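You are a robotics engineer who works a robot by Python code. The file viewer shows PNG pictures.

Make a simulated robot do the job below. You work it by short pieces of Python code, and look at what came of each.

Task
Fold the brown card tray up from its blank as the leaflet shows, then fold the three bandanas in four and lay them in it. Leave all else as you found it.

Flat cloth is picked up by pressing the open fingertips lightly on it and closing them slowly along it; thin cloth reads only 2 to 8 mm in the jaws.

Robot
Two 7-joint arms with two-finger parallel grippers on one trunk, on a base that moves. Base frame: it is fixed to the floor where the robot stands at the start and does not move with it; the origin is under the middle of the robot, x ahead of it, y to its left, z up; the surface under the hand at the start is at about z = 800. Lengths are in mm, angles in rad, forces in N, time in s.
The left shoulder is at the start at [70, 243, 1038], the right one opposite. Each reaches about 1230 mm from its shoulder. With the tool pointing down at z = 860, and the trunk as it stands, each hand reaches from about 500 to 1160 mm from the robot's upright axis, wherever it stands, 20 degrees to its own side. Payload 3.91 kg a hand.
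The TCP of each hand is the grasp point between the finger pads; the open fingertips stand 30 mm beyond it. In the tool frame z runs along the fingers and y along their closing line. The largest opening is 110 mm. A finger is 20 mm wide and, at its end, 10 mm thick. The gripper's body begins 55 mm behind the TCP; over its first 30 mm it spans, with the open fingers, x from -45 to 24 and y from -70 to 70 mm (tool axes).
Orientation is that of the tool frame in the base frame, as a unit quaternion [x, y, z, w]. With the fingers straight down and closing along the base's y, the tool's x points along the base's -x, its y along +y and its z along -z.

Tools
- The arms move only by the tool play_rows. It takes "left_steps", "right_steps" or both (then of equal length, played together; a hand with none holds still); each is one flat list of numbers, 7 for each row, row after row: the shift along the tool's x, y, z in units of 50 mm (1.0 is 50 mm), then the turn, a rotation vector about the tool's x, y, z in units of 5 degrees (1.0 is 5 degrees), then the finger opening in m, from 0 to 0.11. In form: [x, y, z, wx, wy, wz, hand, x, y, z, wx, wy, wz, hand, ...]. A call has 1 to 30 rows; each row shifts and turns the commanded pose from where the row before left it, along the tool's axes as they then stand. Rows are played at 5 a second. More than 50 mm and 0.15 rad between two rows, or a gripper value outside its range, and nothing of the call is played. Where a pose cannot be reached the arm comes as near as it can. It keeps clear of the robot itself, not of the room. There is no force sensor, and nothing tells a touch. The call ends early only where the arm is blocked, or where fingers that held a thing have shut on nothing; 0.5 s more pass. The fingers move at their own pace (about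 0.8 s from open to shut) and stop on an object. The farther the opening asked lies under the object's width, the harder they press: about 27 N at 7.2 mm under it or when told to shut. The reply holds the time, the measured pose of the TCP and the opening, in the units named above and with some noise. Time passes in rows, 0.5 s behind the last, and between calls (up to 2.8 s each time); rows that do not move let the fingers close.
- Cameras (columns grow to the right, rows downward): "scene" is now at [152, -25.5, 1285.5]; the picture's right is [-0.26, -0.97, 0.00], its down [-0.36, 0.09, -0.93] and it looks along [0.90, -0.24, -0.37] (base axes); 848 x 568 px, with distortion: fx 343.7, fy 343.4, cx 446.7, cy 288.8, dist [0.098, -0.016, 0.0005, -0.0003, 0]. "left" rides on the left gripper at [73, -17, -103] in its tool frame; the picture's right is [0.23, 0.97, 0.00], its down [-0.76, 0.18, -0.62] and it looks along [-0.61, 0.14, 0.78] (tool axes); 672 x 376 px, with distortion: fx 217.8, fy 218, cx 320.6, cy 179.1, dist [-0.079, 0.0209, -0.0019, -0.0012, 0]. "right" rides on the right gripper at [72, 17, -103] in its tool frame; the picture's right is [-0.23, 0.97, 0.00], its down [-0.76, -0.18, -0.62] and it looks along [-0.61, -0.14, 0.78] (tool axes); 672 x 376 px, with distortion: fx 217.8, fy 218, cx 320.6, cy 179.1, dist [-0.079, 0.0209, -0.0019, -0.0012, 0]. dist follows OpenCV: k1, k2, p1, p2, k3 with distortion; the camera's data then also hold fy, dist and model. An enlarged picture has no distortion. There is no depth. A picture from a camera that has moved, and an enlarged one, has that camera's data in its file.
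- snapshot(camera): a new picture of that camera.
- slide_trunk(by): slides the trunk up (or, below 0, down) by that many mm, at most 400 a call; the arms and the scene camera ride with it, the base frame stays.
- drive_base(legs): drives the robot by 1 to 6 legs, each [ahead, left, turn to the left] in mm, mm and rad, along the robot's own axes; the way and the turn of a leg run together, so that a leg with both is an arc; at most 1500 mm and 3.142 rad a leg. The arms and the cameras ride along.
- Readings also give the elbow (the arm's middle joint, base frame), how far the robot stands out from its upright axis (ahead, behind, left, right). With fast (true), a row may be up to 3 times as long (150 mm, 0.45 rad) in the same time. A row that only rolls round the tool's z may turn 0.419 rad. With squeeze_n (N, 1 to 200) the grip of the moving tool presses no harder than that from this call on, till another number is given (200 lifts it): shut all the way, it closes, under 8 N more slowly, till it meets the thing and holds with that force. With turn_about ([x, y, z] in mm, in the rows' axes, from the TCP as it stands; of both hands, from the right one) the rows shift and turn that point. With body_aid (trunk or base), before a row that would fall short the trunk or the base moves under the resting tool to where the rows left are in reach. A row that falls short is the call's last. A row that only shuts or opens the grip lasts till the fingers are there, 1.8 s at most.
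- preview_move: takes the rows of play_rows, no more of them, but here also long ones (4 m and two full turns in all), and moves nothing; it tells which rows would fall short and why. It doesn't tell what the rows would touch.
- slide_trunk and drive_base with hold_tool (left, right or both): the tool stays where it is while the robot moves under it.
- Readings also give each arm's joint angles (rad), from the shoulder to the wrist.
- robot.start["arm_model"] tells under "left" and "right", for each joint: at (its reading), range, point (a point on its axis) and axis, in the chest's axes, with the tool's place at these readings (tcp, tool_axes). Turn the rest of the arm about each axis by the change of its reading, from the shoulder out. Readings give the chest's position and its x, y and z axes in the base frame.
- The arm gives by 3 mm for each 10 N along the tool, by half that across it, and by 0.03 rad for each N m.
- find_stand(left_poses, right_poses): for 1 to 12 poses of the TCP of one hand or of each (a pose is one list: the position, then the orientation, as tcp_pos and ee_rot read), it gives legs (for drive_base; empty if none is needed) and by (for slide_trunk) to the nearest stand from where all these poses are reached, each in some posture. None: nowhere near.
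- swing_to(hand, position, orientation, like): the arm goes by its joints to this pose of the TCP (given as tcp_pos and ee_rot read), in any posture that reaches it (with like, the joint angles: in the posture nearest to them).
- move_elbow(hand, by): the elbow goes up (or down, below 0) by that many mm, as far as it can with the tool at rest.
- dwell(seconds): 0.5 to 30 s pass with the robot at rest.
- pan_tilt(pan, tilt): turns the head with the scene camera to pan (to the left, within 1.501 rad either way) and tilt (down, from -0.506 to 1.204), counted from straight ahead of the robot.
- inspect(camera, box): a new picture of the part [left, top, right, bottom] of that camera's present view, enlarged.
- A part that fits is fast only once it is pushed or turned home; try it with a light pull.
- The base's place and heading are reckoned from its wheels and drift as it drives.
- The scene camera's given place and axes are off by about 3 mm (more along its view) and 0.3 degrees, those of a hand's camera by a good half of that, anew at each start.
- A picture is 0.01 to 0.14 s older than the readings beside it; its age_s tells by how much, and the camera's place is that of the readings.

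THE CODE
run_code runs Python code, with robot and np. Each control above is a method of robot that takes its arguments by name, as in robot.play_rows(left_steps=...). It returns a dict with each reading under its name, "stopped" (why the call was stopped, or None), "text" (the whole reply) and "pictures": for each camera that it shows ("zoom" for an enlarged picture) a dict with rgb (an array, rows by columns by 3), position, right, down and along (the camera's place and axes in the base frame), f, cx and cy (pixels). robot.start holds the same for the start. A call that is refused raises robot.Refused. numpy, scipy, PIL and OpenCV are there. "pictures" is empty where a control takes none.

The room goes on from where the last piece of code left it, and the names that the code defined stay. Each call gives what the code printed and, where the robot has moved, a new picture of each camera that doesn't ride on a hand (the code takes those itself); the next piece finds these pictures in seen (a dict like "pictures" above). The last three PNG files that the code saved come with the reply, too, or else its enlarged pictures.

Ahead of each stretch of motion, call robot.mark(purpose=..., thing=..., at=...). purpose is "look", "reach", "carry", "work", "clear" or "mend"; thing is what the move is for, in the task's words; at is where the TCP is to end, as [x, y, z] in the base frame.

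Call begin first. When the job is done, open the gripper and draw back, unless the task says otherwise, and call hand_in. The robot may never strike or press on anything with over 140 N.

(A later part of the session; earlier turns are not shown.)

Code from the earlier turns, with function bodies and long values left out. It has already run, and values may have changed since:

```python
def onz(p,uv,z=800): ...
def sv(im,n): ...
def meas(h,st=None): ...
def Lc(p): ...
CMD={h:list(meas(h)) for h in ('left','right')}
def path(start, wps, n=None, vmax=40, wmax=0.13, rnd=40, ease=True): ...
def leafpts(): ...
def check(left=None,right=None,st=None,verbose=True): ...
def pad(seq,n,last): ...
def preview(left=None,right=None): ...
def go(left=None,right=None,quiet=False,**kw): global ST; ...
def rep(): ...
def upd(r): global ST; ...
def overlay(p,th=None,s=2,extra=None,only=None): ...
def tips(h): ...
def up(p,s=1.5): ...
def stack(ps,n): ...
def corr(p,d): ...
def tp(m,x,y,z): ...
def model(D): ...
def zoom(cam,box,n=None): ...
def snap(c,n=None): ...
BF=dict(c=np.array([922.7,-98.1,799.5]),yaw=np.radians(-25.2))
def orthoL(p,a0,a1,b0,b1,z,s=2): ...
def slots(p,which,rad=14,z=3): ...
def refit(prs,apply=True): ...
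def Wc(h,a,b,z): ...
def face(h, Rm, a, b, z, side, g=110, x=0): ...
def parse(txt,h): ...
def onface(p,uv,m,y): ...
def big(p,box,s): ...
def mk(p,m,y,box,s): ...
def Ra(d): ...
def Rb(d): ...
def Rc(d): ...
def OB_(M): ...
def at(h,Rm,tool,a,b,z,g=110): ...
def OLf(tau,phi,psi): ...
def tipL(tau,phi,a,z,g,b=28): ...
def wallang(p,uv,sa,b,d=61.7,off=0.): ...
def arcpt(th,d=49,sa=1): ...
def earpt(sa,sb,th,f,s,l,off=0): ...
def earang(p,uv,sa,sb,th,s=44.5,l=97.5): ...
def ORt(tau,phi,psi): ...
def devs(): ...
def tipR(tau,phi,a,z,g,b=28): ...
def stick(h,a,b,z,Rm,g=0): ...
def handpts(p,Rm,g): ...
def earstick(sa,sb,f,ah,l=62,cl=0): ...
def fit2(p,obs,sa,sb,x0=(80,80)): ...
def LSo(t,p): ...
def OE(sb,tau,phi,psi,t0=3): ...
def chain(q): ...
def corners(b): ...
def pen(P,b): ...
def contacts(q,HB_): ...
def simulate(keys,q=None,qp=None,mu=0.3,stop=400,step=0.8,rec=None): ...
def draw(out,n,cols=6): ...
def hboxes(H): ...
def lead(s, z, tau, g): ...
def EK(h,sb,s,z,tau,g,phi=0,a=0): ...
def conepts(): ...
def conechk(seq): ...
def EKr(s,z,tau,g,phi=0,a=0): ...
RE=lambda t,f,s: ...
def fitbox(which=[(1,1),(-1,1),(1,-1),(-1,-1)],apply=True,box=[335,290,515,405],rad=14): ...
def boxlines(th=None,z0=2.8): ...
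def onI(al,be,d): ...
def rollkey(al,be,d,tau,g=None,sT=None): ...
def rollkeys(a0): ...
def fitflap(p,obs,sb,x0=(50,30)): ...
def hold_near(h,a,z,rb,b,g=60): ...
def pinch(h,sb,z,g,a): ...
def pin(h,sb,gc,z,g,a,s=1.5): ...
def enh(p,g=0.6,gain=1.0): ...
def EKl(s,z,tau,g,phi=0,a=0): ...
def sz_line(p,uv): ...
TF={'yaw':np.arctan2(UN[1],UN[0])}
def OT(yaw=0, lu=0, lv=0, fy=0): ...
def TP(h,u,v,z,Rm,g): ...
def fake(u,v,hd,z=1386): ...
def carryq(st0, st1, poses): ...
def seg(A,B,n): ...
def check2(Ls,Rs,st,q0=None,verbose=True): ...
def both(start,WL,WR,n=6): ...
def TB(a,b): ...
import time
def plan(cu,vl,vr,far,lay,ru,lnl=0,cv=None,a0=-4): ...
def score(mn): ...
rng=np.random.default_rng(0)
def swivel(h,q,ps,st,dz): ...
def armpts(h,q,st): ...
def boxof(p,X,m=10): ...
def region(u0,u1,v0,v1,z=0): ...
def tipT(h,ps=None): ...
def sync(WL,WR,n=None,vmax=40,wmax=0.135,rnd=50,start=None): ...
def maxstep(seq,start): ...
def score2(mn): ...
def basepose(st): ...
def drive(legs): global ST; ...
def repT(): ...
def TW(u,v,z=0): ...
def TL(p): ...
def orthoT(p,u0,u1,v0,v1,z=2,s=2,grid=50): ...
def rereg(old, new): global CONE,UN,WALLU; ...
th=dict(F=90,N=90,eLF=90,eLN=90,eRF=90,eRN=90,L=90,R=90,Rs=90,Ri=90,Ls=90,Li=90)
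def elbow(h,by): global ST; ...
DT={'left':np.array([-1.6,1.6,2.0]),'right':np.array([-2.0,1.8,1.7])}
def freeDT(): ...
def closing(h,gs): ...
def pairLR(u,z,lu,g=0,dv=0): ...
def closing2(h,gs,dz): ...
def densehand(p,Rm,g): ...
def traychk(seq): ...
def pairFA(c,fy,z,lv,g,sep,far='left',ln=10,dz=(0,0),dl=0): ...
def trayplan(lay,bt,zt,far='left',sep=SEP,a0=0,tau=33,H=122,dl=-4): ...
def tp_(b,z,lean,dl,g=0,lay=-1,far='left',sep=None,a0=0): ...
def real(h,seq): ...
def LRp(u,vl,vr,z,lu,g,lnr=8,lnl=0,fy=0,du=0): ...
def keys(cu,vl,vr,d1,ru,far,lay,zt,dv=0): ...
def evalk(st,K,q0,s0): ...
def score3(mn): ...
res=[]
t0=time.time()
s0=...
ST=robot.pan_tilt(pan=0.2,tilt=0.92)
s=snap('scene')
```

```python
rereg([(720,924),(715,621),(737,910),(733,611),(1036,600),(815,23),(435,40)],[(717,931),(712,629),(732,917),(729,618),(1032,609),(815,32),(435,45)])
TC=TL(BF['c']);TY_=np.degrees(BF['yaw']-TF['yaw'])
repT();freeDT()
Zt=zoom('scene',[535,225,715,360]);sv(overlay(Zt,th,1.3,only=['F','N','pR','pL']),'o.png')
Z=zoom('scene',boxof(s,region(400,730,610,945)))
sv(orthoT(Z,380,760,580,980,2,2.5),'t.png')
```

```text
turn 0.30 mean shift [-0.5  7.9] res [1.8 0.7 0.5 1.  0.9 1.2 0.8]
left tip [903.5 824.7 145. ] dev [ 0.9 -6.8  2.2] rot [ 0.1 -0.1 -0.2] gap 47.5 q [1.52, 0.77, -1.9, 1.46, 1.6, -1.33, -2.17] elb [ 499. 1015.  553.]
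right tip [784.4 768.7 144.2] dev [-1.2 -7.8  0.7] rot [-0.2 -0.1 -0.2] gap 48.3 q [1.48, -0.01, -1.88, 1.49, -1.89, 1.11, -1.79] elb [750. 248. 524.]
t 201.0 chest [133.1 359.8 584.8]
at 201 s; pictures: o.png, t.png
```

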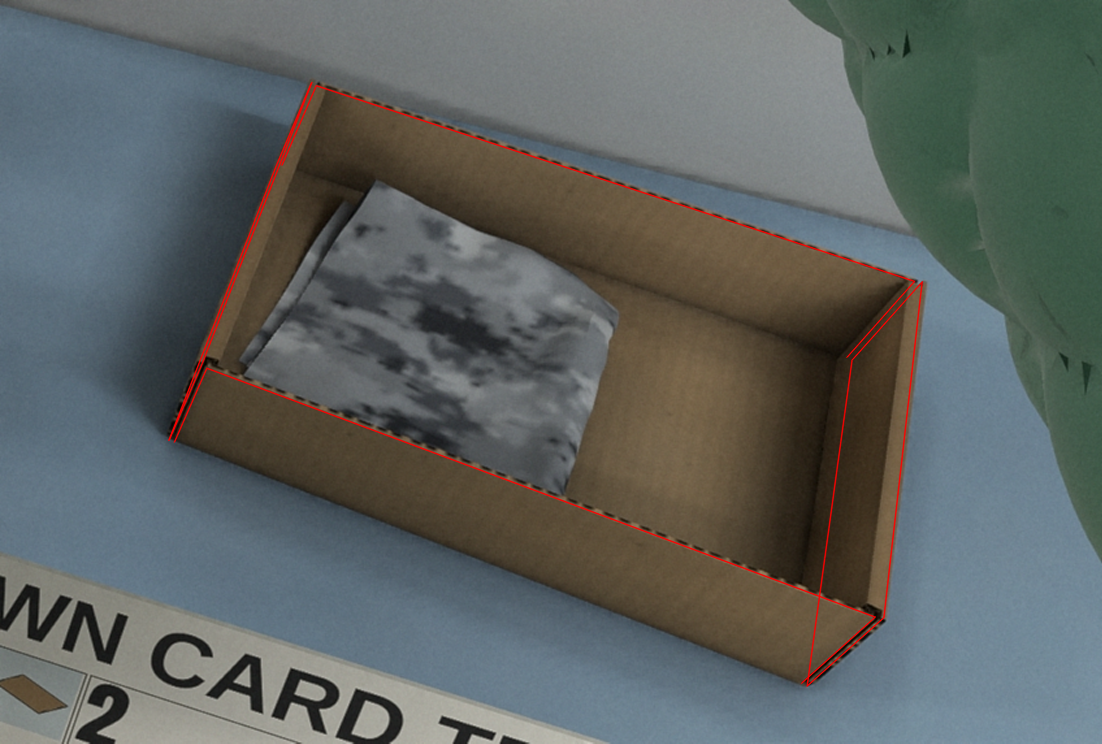

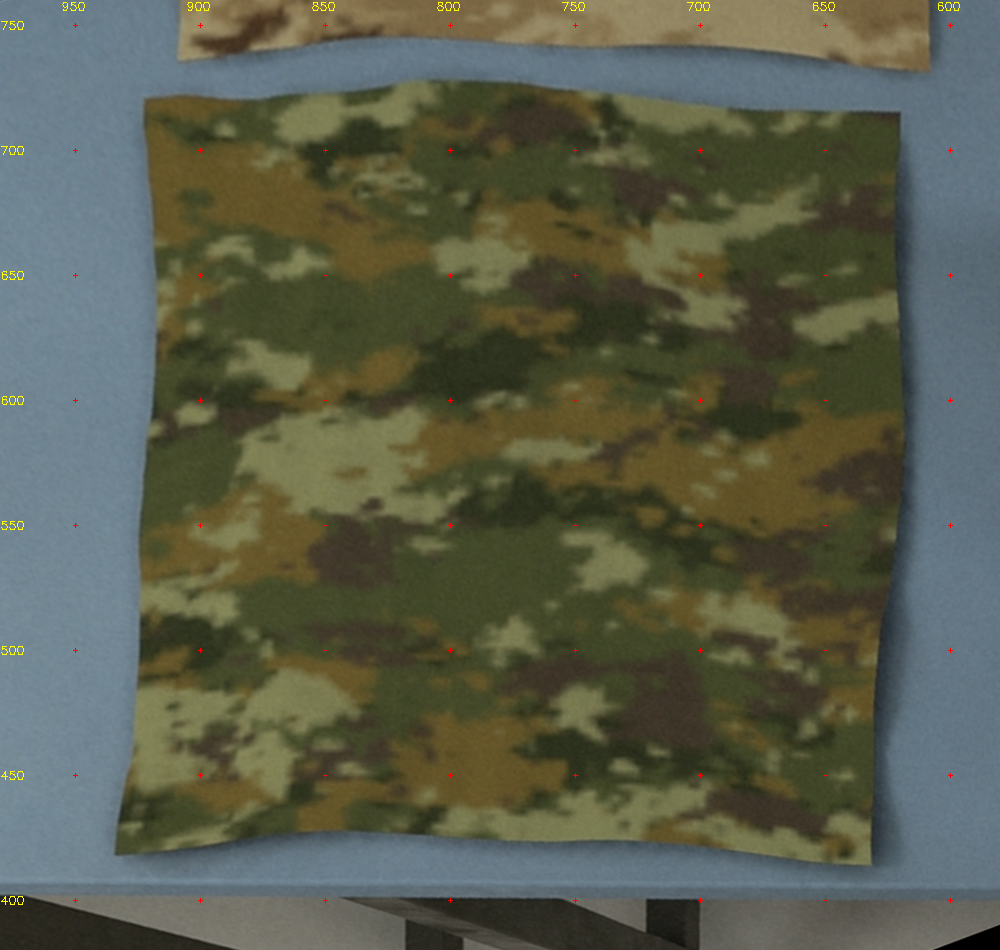

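```python
G1=56;FY1=-1.5
def LRp(u,vl,vr,z,lu,g,lnr=8,lnl=0,fy=0,du=0,dzr=0): return TP('left',u+du,vl,z,OT(-90+fy,lu,lnl),g),TP('right',u-du,vr,z+dzr,OT(-90+fy,lu,lnr),g)
def gp(u,z,lu,g=0,dv=0): return LRp(u,899+dv,641+dv,z,lu,g,fy=FY1,du=3.25,dzr=1.2)
hv=gp(567.75,28,0,G1)
WL=[TP('left',770,925,125,OT(-125,5,0),52),TP('left',600,905,75,OT(-96,0,0),G1),hv[0]]
WR=[TP('right',690,680,130,OT(-25,-5,3),52),TP('right',585,645,80,OT(-82,0,8),G1),hv[1]]
L1,R1=sync(WL,WR,vmax=35,wmax=0.14,rnd=40);print(len(L1),maxstep(L1,CMD['left']),maxstep(R1,CMD['right']))
q0={'right':swivel('right',ST['right_joint angles'],CMD['right'],ST,90)}
mn,q=check2(L1,R1,ST,q0)
if min(mn['leafr'],mn['hands'],mn['armhand'])>20:
    robot.mark(purpose='reach',thing='the green bandana',at=list(map(float,L1[-1][0])))
    elbow('right',90)
    mn,q=check2(L1,R1,ST)
    if min(mn['leafr'],mn['hands'],mn['armhand'])>20:
        go(L1,R1,quiet=True);repT()
        l=snap('left');r=snap('right');sv(np.vstack([up(l,2),up(r,2)]),'lr.png')
```

```text
17 (np.float64(26.14313755911516), 0.07927400398072441) (np.float64(24.312593244559668), 0.1352725279581235)
17 rows {'-err': (0, 1), 'wall': (128, 0), 'leafl': (386, 16), 'cone': (885, 7), 'liml%': (48, (14, 4)), 'elbl%': (145, 0), 'leafr': (94, 16), 'limr%': (23, (16, 2)), 'elbr%': (147, 0), 'hands': (47, 0), 'arms': (77, 0), 'armhand': (71, 0)}
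None
left tip [903.5 824.1 145.2] dev [ 1.  -7.4  2.4] rot [ 0.1 -0.1 -0.2] gap 47.5 q [1.52, 0.77, -1.9, 1.46, 1.6, -1.32, -2.17] elb [ 500. 1013.  556.]
right tip [784.6 768.  144.5] dev [-1.  -8.4  1. ] rot [-0.2 -0.1 -0.2] gap 48.3 q [1.67, -0.1, -2.12, 1.49, -1.69, 0.88, -1.73] elb [740. 292. 621.]
t 202.3 chest [133.  359.6 587.7]
17 rows {'-err': (0, 1), 'wall': (128, 0), 'leafl': (386, 16), 'cone': (885, 7), 'liml%': (49, (14, 4)), 'elbl%': (144, 0), 'leafr': (88, 16), 'limr%': (26, (16, 2)), 'elbr%': (147, 0), 'hands': (47, 0), 'arms': (77, 0), 'armhand': (71, 0)}
left tip [571.7 901.4  26.9] dev [ 1.6 -4.4  1.1] rot [ 0.1  0.1 -0.1] gap 56.5 q [1.33, 1.32, -2.01, 2.05, 1.15, -1.02, -0.89] elb [ 224. 1136.  530.]
right tip [564.8 642.6  29.5] dev [-0.9 -6.1  1. ] rot [-0.1  0.  -0.3] gap 54.2 q [1.52, -0.11, -2.2, 1.77, -1.69, 1.09, 0.54] elb [738. 297. 539.]
t 206.8 chest [128.7 360.6 585. ]
at 207 s; pictures: scene, lr.png
```

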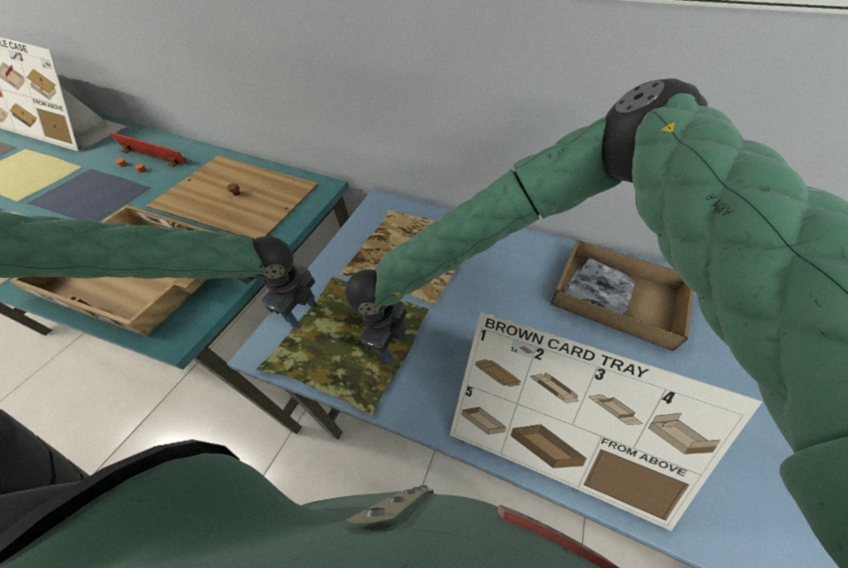

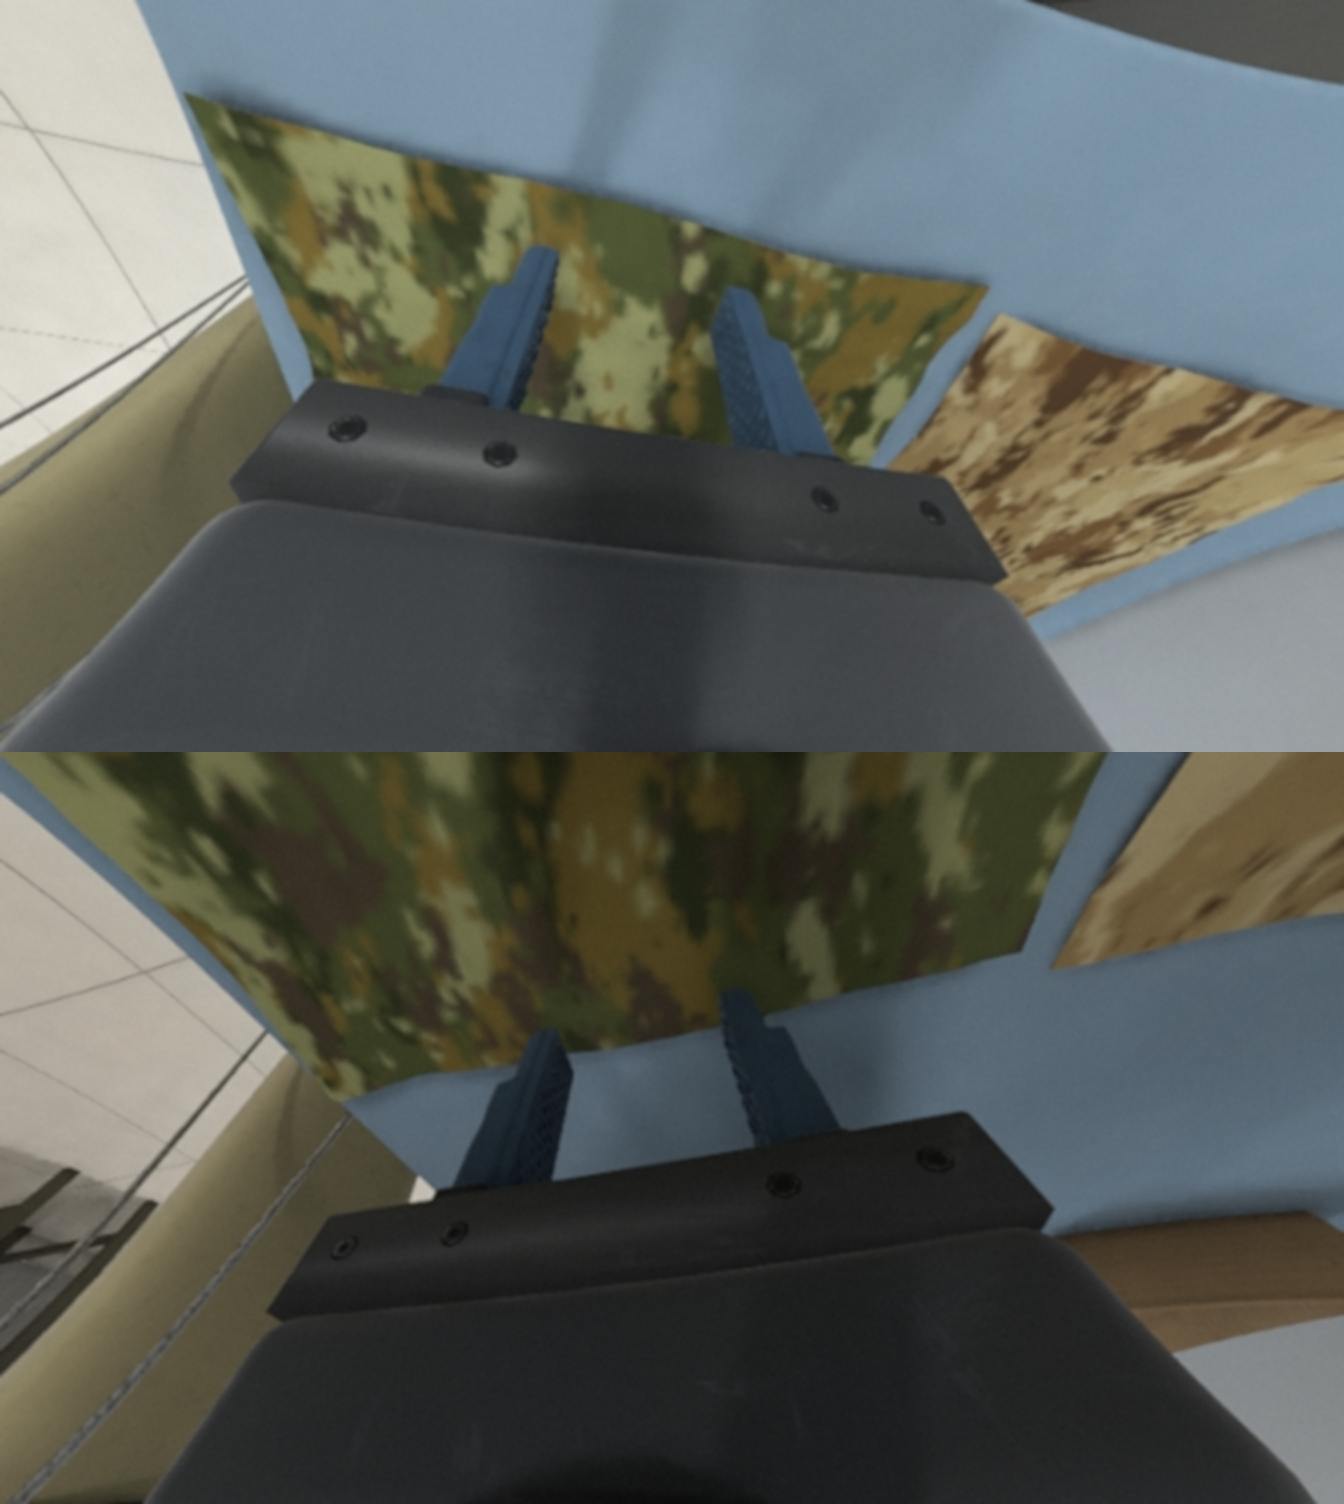

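```python
freeDT()
h2=lambda P:(np.array(P,float)+.5)/2-.5
print('left cam',[TL(x) for x in onz(l,h2([[183,92],[990,286]]),801.5)])
print('right cam',[TL(x) for x in onz(r,h2([[344,1101-752],[1021,951-752]]),801.5)])
dn=[gp(567.75,z,0,G1) for z in(13,3.5,-2.4)]
L2=[w[0] for w in dn];R2=[w[1] for w in dn]
mn,q=check2(L2,R2,ST)
robot.mark(purpose='reach',thing='the green bandana',at=list(map(float,L2[-1][0])))
go(L2,R2,quiet=True);repT();print(DT)
```

```text
left cam [array([413.5, 931.9,   1.5]), array([718.4, 921.4,   1.5])]
right cam [array([411.7, 627. ,   1.5]), array([713.7, 622.6,   1.5])]
3 rows {'-err': (0, 2), 'wall': (346, 0), 'leafl': (384, 0), 'cone': (880, 2), 'liml%': (50, (0, 4)), 'elbl%': (199, 2), 'leafr': (63, 2), 'limr%': (27, (2, 2)), 'elbr%': (170, 2), 'hands': (78, 2), 'arms': (126, 0), 'armhand': (105, 0)}
left tip [571.  898.8   1.1] dev [ 1.7 -4.8  4.6] rot [ 0.3  0.  -0. ] gap 56.3 q [1.31, 1.28, -2.04, 2.01, 1.12, -0.97, -0.87] elb [ 239. 1133.  522.]
right tip [564.5 641.3   2.5] dev [-0.7 -5.9  4.7] rot [ 0.   0.2 -0.2] gap 54.2 q [1.49, -0.12, -2.22, 1.73, -1.71, 1.08, 0.53] elb [735. 300. 518.]
t 208.2 chest [127.1 359.1 585.3]
{'left': array([ 1.6, -4.4,  1.1]), 'right': array([-0.9, -6.1,  1. ])}
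at 208 s; pictures: scene
```

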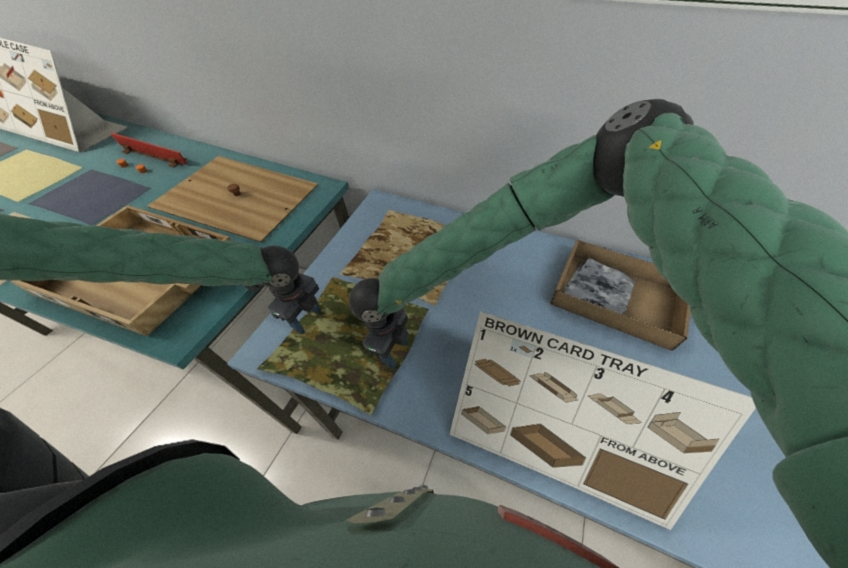

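```python
gs=[50,44,38,32,26,20,14,7,0]
robot.mark(purpose='work',thing='the green bandana (first fold)',at=list(map(float,CMD['left'][0])))
go(closing('left',gs),closing('right',gs),quiet=True);repT()
l=snap('left');r=snap('right');sv(np.vstack([up(l,2),up(r,2)]),'lr.png')
Z=zoom('scene',boxof(s,region(400,730,610,945)))
sv(orthoT(Z,380,760,580,980,2,2.5),'t.png')
```

```text
left tip [571.3 899.1   1.1] dev [ 1.9 -4.5  4.6] rot [0.3 0.  0.1] gap 7.0 q [1.31, 1.28, -2.04, 2.01, 1.12, -0.98, -0.87] elb [ 239. 1133.  522.]
right tip [564.  641.3   2.5] dev [-1.3 -5.6  4.7] rot [-0.3  0.2 -0.2] gap 7.4 q [1.49, -0.12, -2.22, 1.73, -1.71, 1.08, 0.52] elb [735. 300. 518.]
t 215.1 chest [126.8 359.7 585.1]
at 215 s; pictures: scene, lr.png, t.png
```

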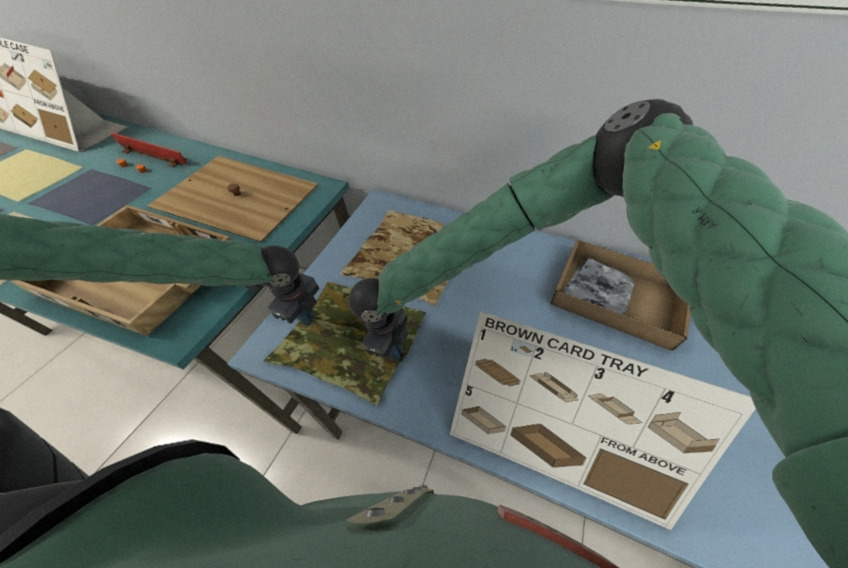

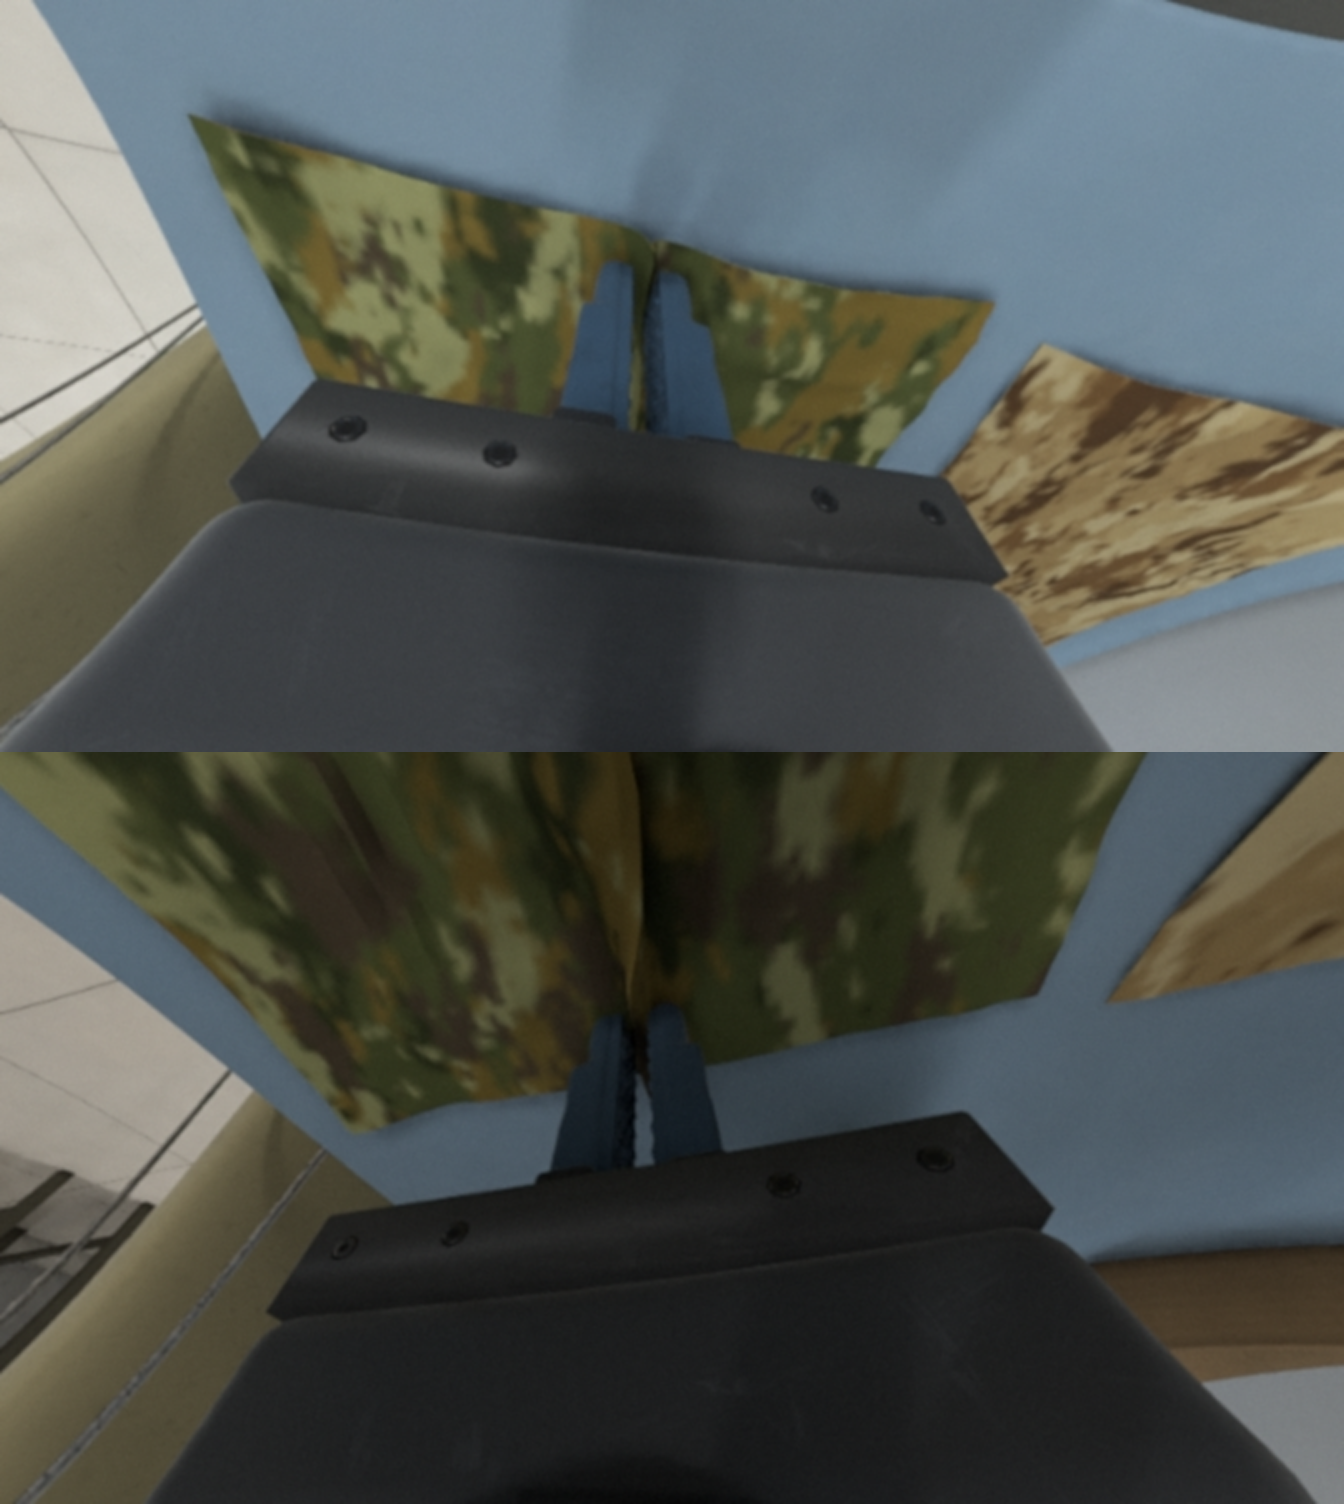

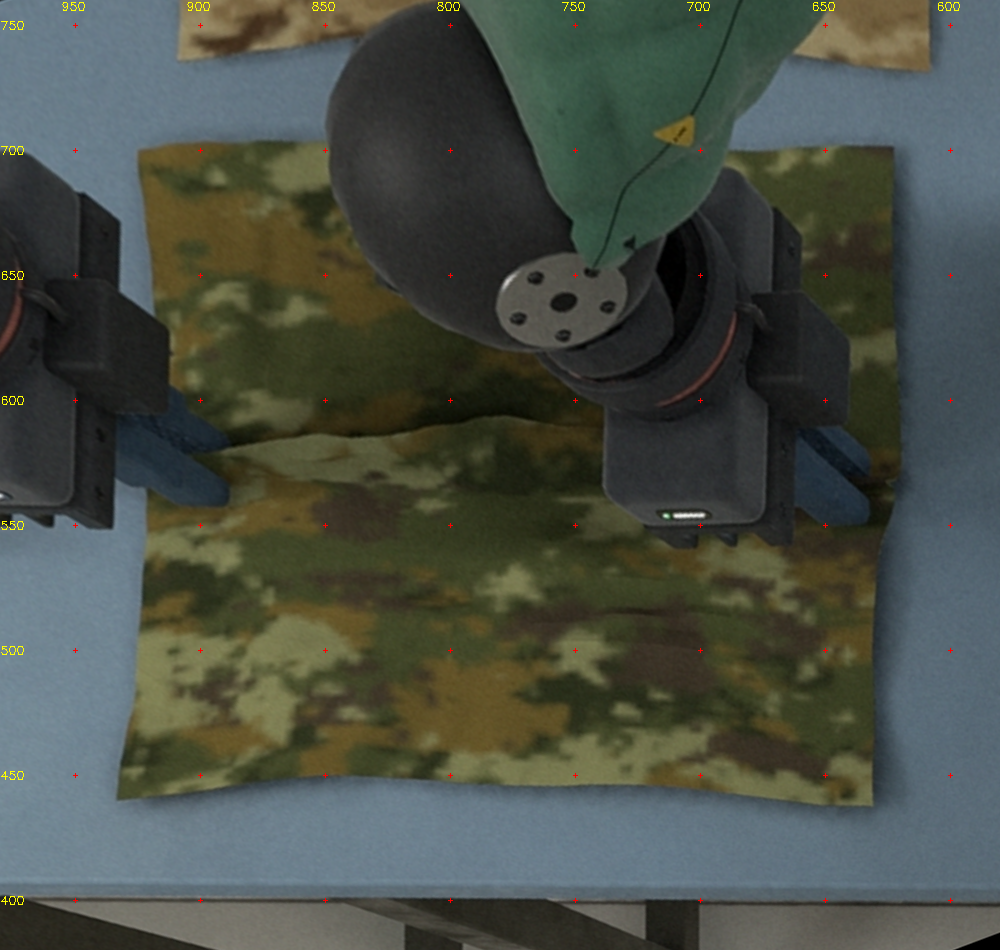

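```python
un=[gp(567.75,z,0,0) for z in(0.3,1.6,3)]
robot.mark(purpose='work',thing='the green bandana (first fold)',at=list(map(float,gp(497,150,0)[0][0])))
go([w[0] for w in un],[w[1] for w in un],quiet=True);repT()
a=zoom('left',[270,90,390,190]);b=zoom('right',[260,70,380,170])
sv(np.hstack([enh(a,.7),enh(b,.7)]),'z2.png')
```

```text
left tip [571.2 899.3   3.6] dev [ 1.8 -4.2  1.7] rot [ 0.2  0.  -0.4] gap 1.9 q [1.31, 1.29, -2.04, 2.02, 1.12, -0.98, -0.88] elb [ 237. 1133.  523.]
right tip [564.  640.8   4.7] dev [-1.4 -6.2  1.5] rot [-0.2 -0.2 -0.2] gap 2.1 q [1.49, -0.12, -2.22, 1.74, -1.72, 1.08, 0.54] elb [735. 300. 521.]
t 216.7 chest [128.6 360.8 585. ]
at 217 s; pictures: scene, z2.png
```

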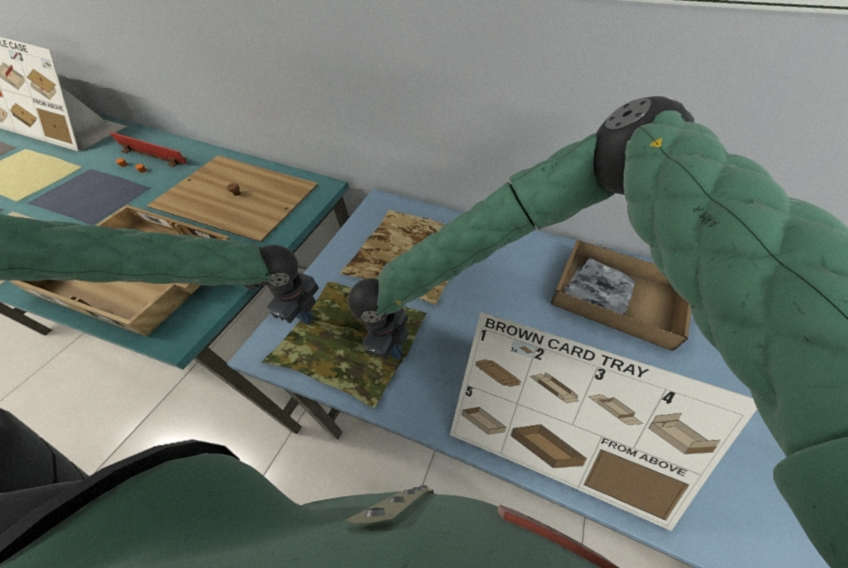

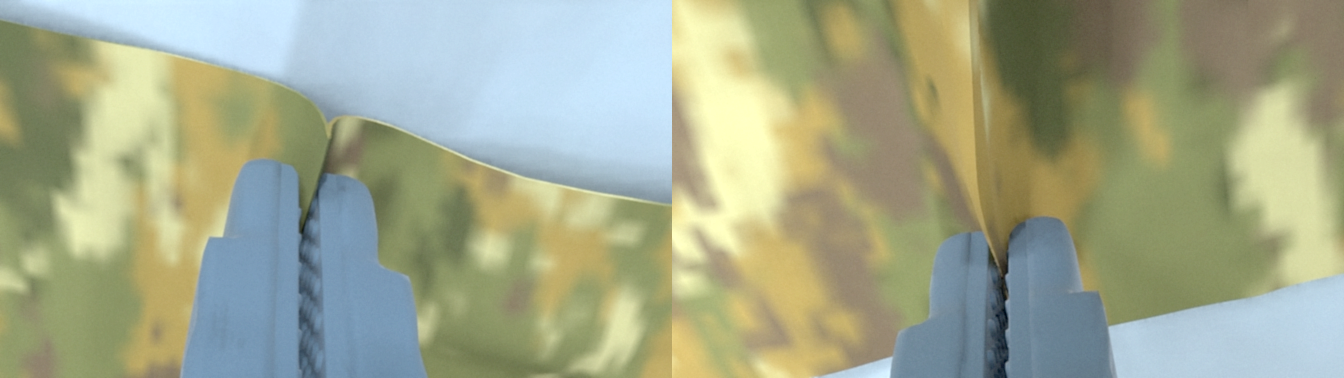

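```python
W1=[gp(560,48,0),gp(522,122,0),gp(492,158,0)]
W2=[gp(508,134,3),gp(545,111,10),gp(604,60,25),gp(655,11,38)]
La,Ra_=sync([w[0] for w in W1],[w[1] for w in W1],vmax=26,rnd=30)
Lb,Rb_=sync([w[0] for w in W2],[w[1] for w in W2],vmax=22,rnd=20,start=W1[-1])
mn,q=check2(La+Lb,Ra_+Rb_,ST);print([round(min(TL(handpts(*s_[-1]))[:,2]),1) for s_ in(real('left',Lb),real('right',Rb_))])
preview(La+Lb,Ra_+Rb_)
if min(mn['leafr'],mn['hands'])>25 and mn['-err']>-1:
    go(La+Lb,Ra_+Rb_,quiet=True);repT()
    Z=zoom('scene',boxof(s,region(450,760,590,960)),'z.png')
    sv(orthoT(Z,440,760,580,980,2,2.5),'t.png')
```

```text
22 rows {'-err': (0, 19), 'wall': (276, 21), 'leafl': (382, 3), 'cone': (848, 21), 'liml%': (22, (8, 4)), 'elbl%': (150, 21), 'leafr': (72, 0), 'limr%': (28, (8, 2)), 'elbr%': (128, 21), 'hands': (78, 17), 'arms': (126, 8), 'armhand': (105, 8)}
[np.float64(4.7), np.float64(4.6)]
every row is in reach
left tip [658.4 898.5  11.8] dev [ 1.6 -5.   1.9] rot [-0.1 -0.3 -0. ] gap 1.9 q [1.34, 0.93, -2.0, 1.54, 1.73, -1.54, -1.17] elb [ 416. 1064.  489.]
right tip [650.1 640.3  12.5] dev [-2.5 -6.9  1.3] rot [-0.2 -0.3 -0.6] gap 2.1 q [1.28, 0.04, -1.96, 1.33, -1.12, 1.34, -0.21] elb [733. 216. 416.]
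t 221.6 chest [131.7 359.6 584.4]
at 222 s; pictures: scene, z.png, t.png
```

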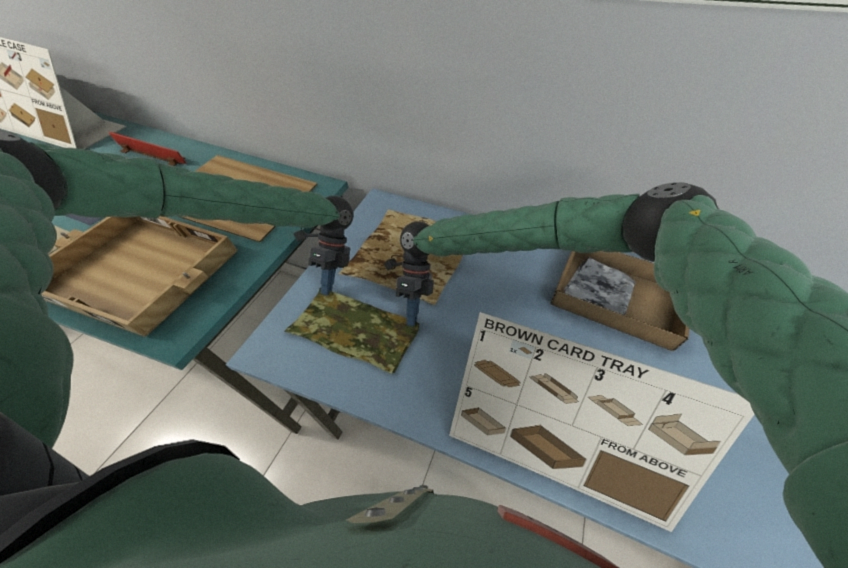

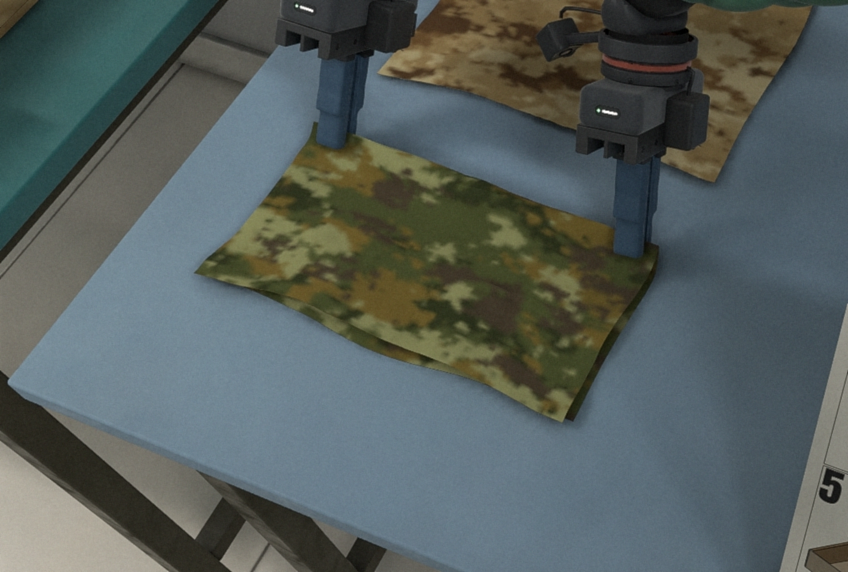

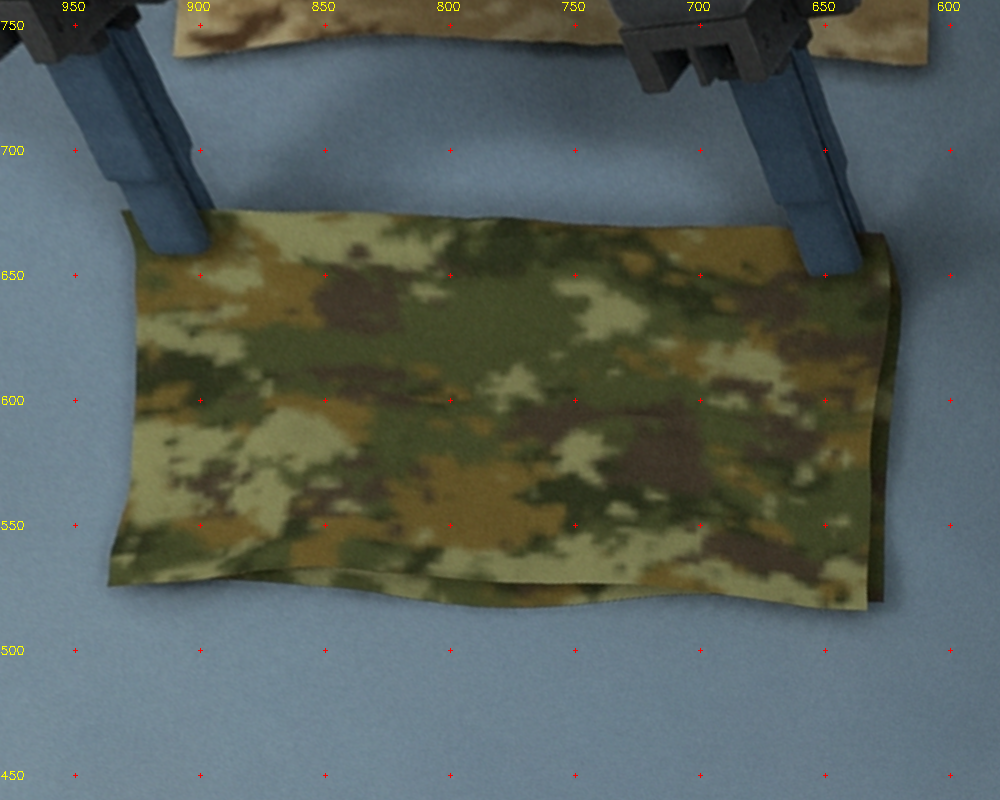

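```python
DT['right']=np.array([-1.5,-6.4,1.1]);DT['left']=np.array([1.6,-4.7,1.5])
rel=[gp(656,14,38,12),gp(656,14,38,16),gp(662,21,38,24),gp(672,38,34,30)]
WL=[TP('left',640,900,85,OT(-75,12,0),44)]
WR=[TP('right',690,660,88,OT(-112,19,5),44)]
a_,b_=sync(WL,WR,start=rel[-1],n=5)
L5=[w[0] for w in rel]+a_;R5=[w[1] for w in rel]+b_
print(maxstep(L5,CMD['left']),maxstep(R5,CMD['right']));mn,q=check2(L5,R5,ST)
robot.mark(purpose='clear',thing='the green bandana',at=list(map(float,L5[-1][0])))
if max(maxstep(L5,CMD['left'])[1],maxstep(R5,CMD['right'])[1])<0.15:
    go(L5,R5,quiet=True);repT()
    l=snap('left');r=snap('right');stack([l,r],'lr.png')
    Z=zoom('scene',boxof(s,region(490,710,600,950)),'z.png')
    sv(orthoT(Z,480,720,590,970,3,3),'t.png')
```

```text
(np.float64(20.033744576255714), 0.13490107811205498) (np.float64(20.032588765154678), 0.12611995210646448)
9 rows {'-err': (0, 6), 'wall': (269, 2), 'leafl': (388, 8), 'cone': (848, 0), 'liml%': (45, (2, 6)), 'elbl%': (150, 2), 'leafr': (124, 0), 'limr%': (42, (8, 2)), 'elbr%': (128, 2), 'hands': (71, 5), 'arms': (127, 3), 'armhand': (93, 6)}
left tip [638.6 900.4  85.2] dev [ 0.1 -4.2  1.8] rot [-0.2 -0.2 -0.3] gap 44.0 q [1.43, 1.2, -1.95, 1.91, 1.45, -1.28, -0.73] elb [ 293. 1122.  539.]
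right tip [689.6 660.1  87.5] dev [-1.9 -6.2  0.6] rot [-0.3 -0.2 -0.4] gap 44.0 q [1.5, 0.03, -2.03, 1.5, -1.27, 1.19, 0.34] elb [755. 225. 528.]
t 224.5 chest [130.3 360.2 584.4]
[(376, 672, 3), (376, 672, 3)]
at 225 s; pictures: scene, lr.png, z.png, t.png
```

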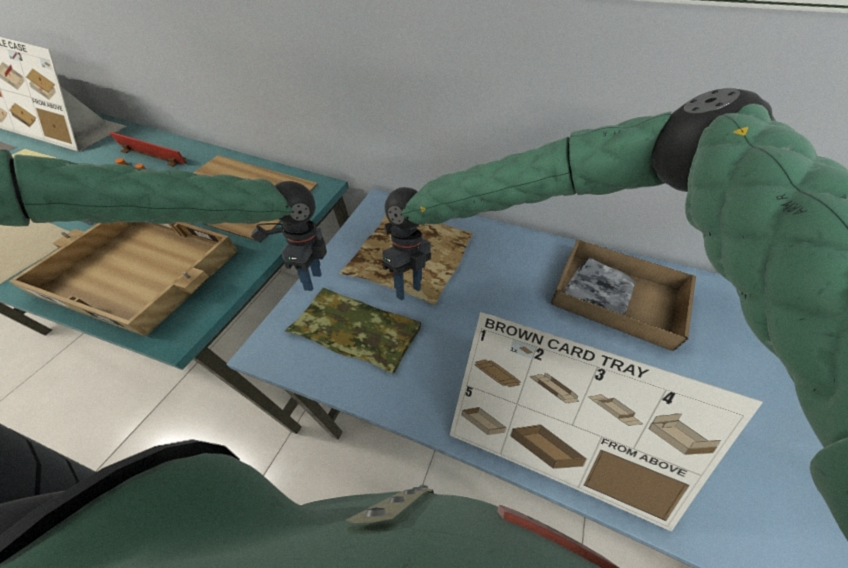

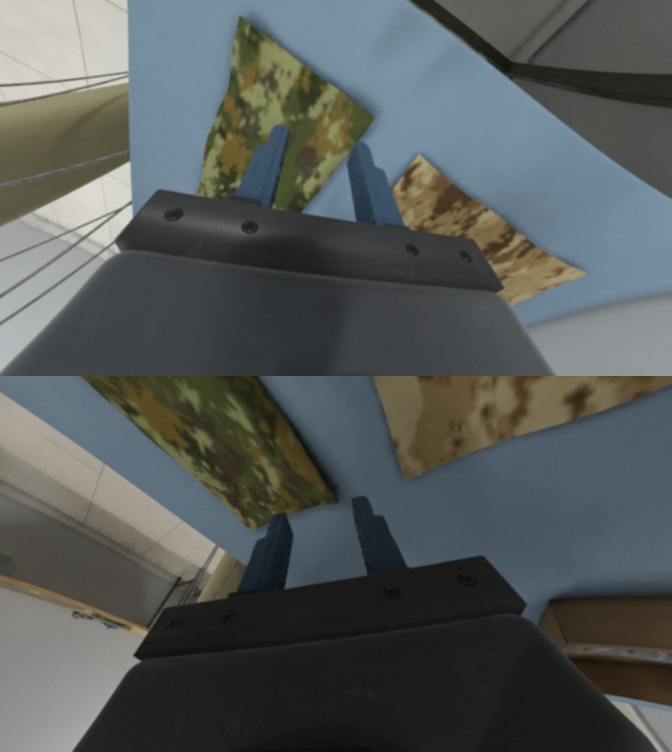

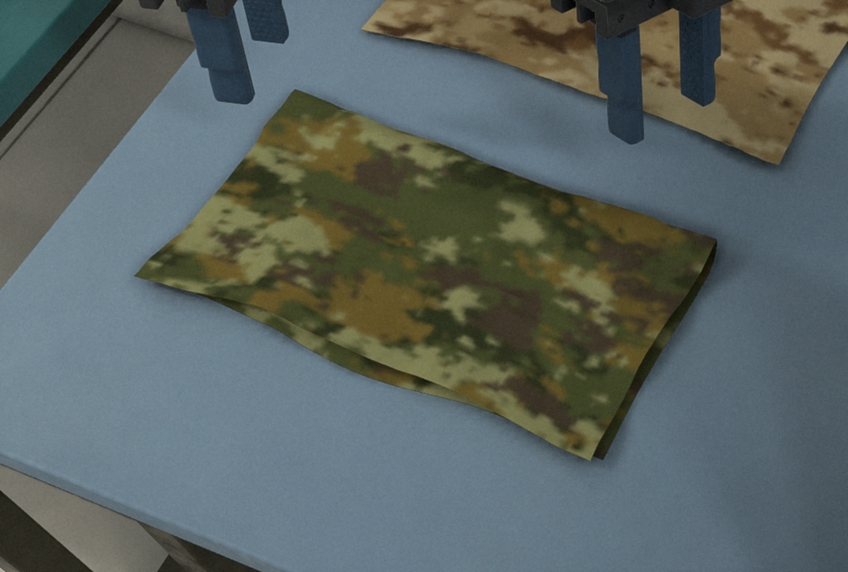

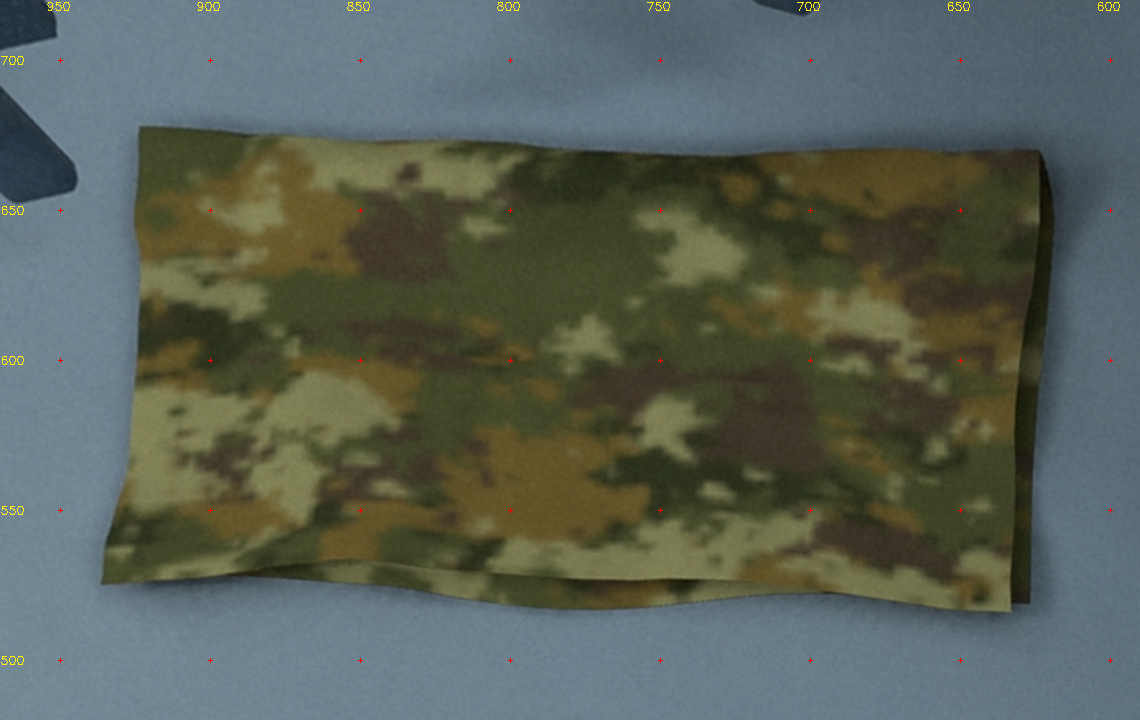

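```python
C2=(600.5,777.4);FY=-3;SEP=104;G2=70
DT['left']=np.array([0.8,-4.4,1.5]);DT['right']=np.array([-1.4,-6.1,0.9])
h1=pairFA(C2,FY,62,0,G2,160,'right',ln=11);h2=pairFA(C2,FY,24,0,G2,112,'right')
WL=[TP('left',525,835,88,OT(-35,-8,0),G2),h1[0],h2[0]]
WR=[TP('right',700,745,88,OT(-160,13,0),G2),h1[1],h2[1]]
L5,R5=sync(WL,WR,vmax=35,rnd=25)
dn=[pairFA(C2,FY,z,0,G2,SEP,'right') for z in(12,5,0.0)]
L5+=[w[0] for w in dn];R5+=[w[1] for w in dn]
print(maxstep(L5,CMD['left']),maxstep(R5,CMD['right']))
mn,q=check2(real('left',L5),real('right',R5),ST);preview(L5,R5)
if mn['hands']>13 and mn['leafr']>30 and mn['-err']>-1:
    robot.mark(purpose='reach',thing='the green bandana (second fold)',at=list(map(float,L5[-1][0])))
    go(L5[:-3],R5[:-3],quiet=True);repT()
    l=snap('left');r=snap('right');sv(np.vstack([up(l,2),up(r,2)]),'lr.png')
```

```text
(np.float64(23.76489651156414), 0.1312713569340139) (np.float64(21.214277776705167), 0.12260040879514378)
16 rows {'-err': (0, 15), 'wall': (305, 5), 'leafl': (257, 11), 'cone': (861, 0), 'liml%': (19, (9, 4)), 'elbl%': (193, 0), 'leafr': (134, 15), 'limr%': (17, (15, 2)), 'elbr%': (130, 15), 'hands': (20, 13), 'arms': (80, 15), 'armhand': (67, 13)}
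every row is in reach
left tip [545.1 781.1  23.2] dev [ 1.2 -3.6  0.7] rot [-0.  -0.4 -0.1] gap 71.0 q [1.17, 1.26, -1.95, 2.25, 0.75, -1.0, 1.05] elb [ 244. 1128.  496.]
right tip [657.  774.1  22.9] dev [-0.7 -6.4 -0.2] rot [-0.1  0.2 -0.3] gap 69.0 q [1.46, -0.2, -2.14, 1.34, -1.35, 0.98, 1.67] elb [717. 340. 511.]
t 228.1 chest [129.  361.  585.5]
at 228 s; pictures: scene, lr.png
```

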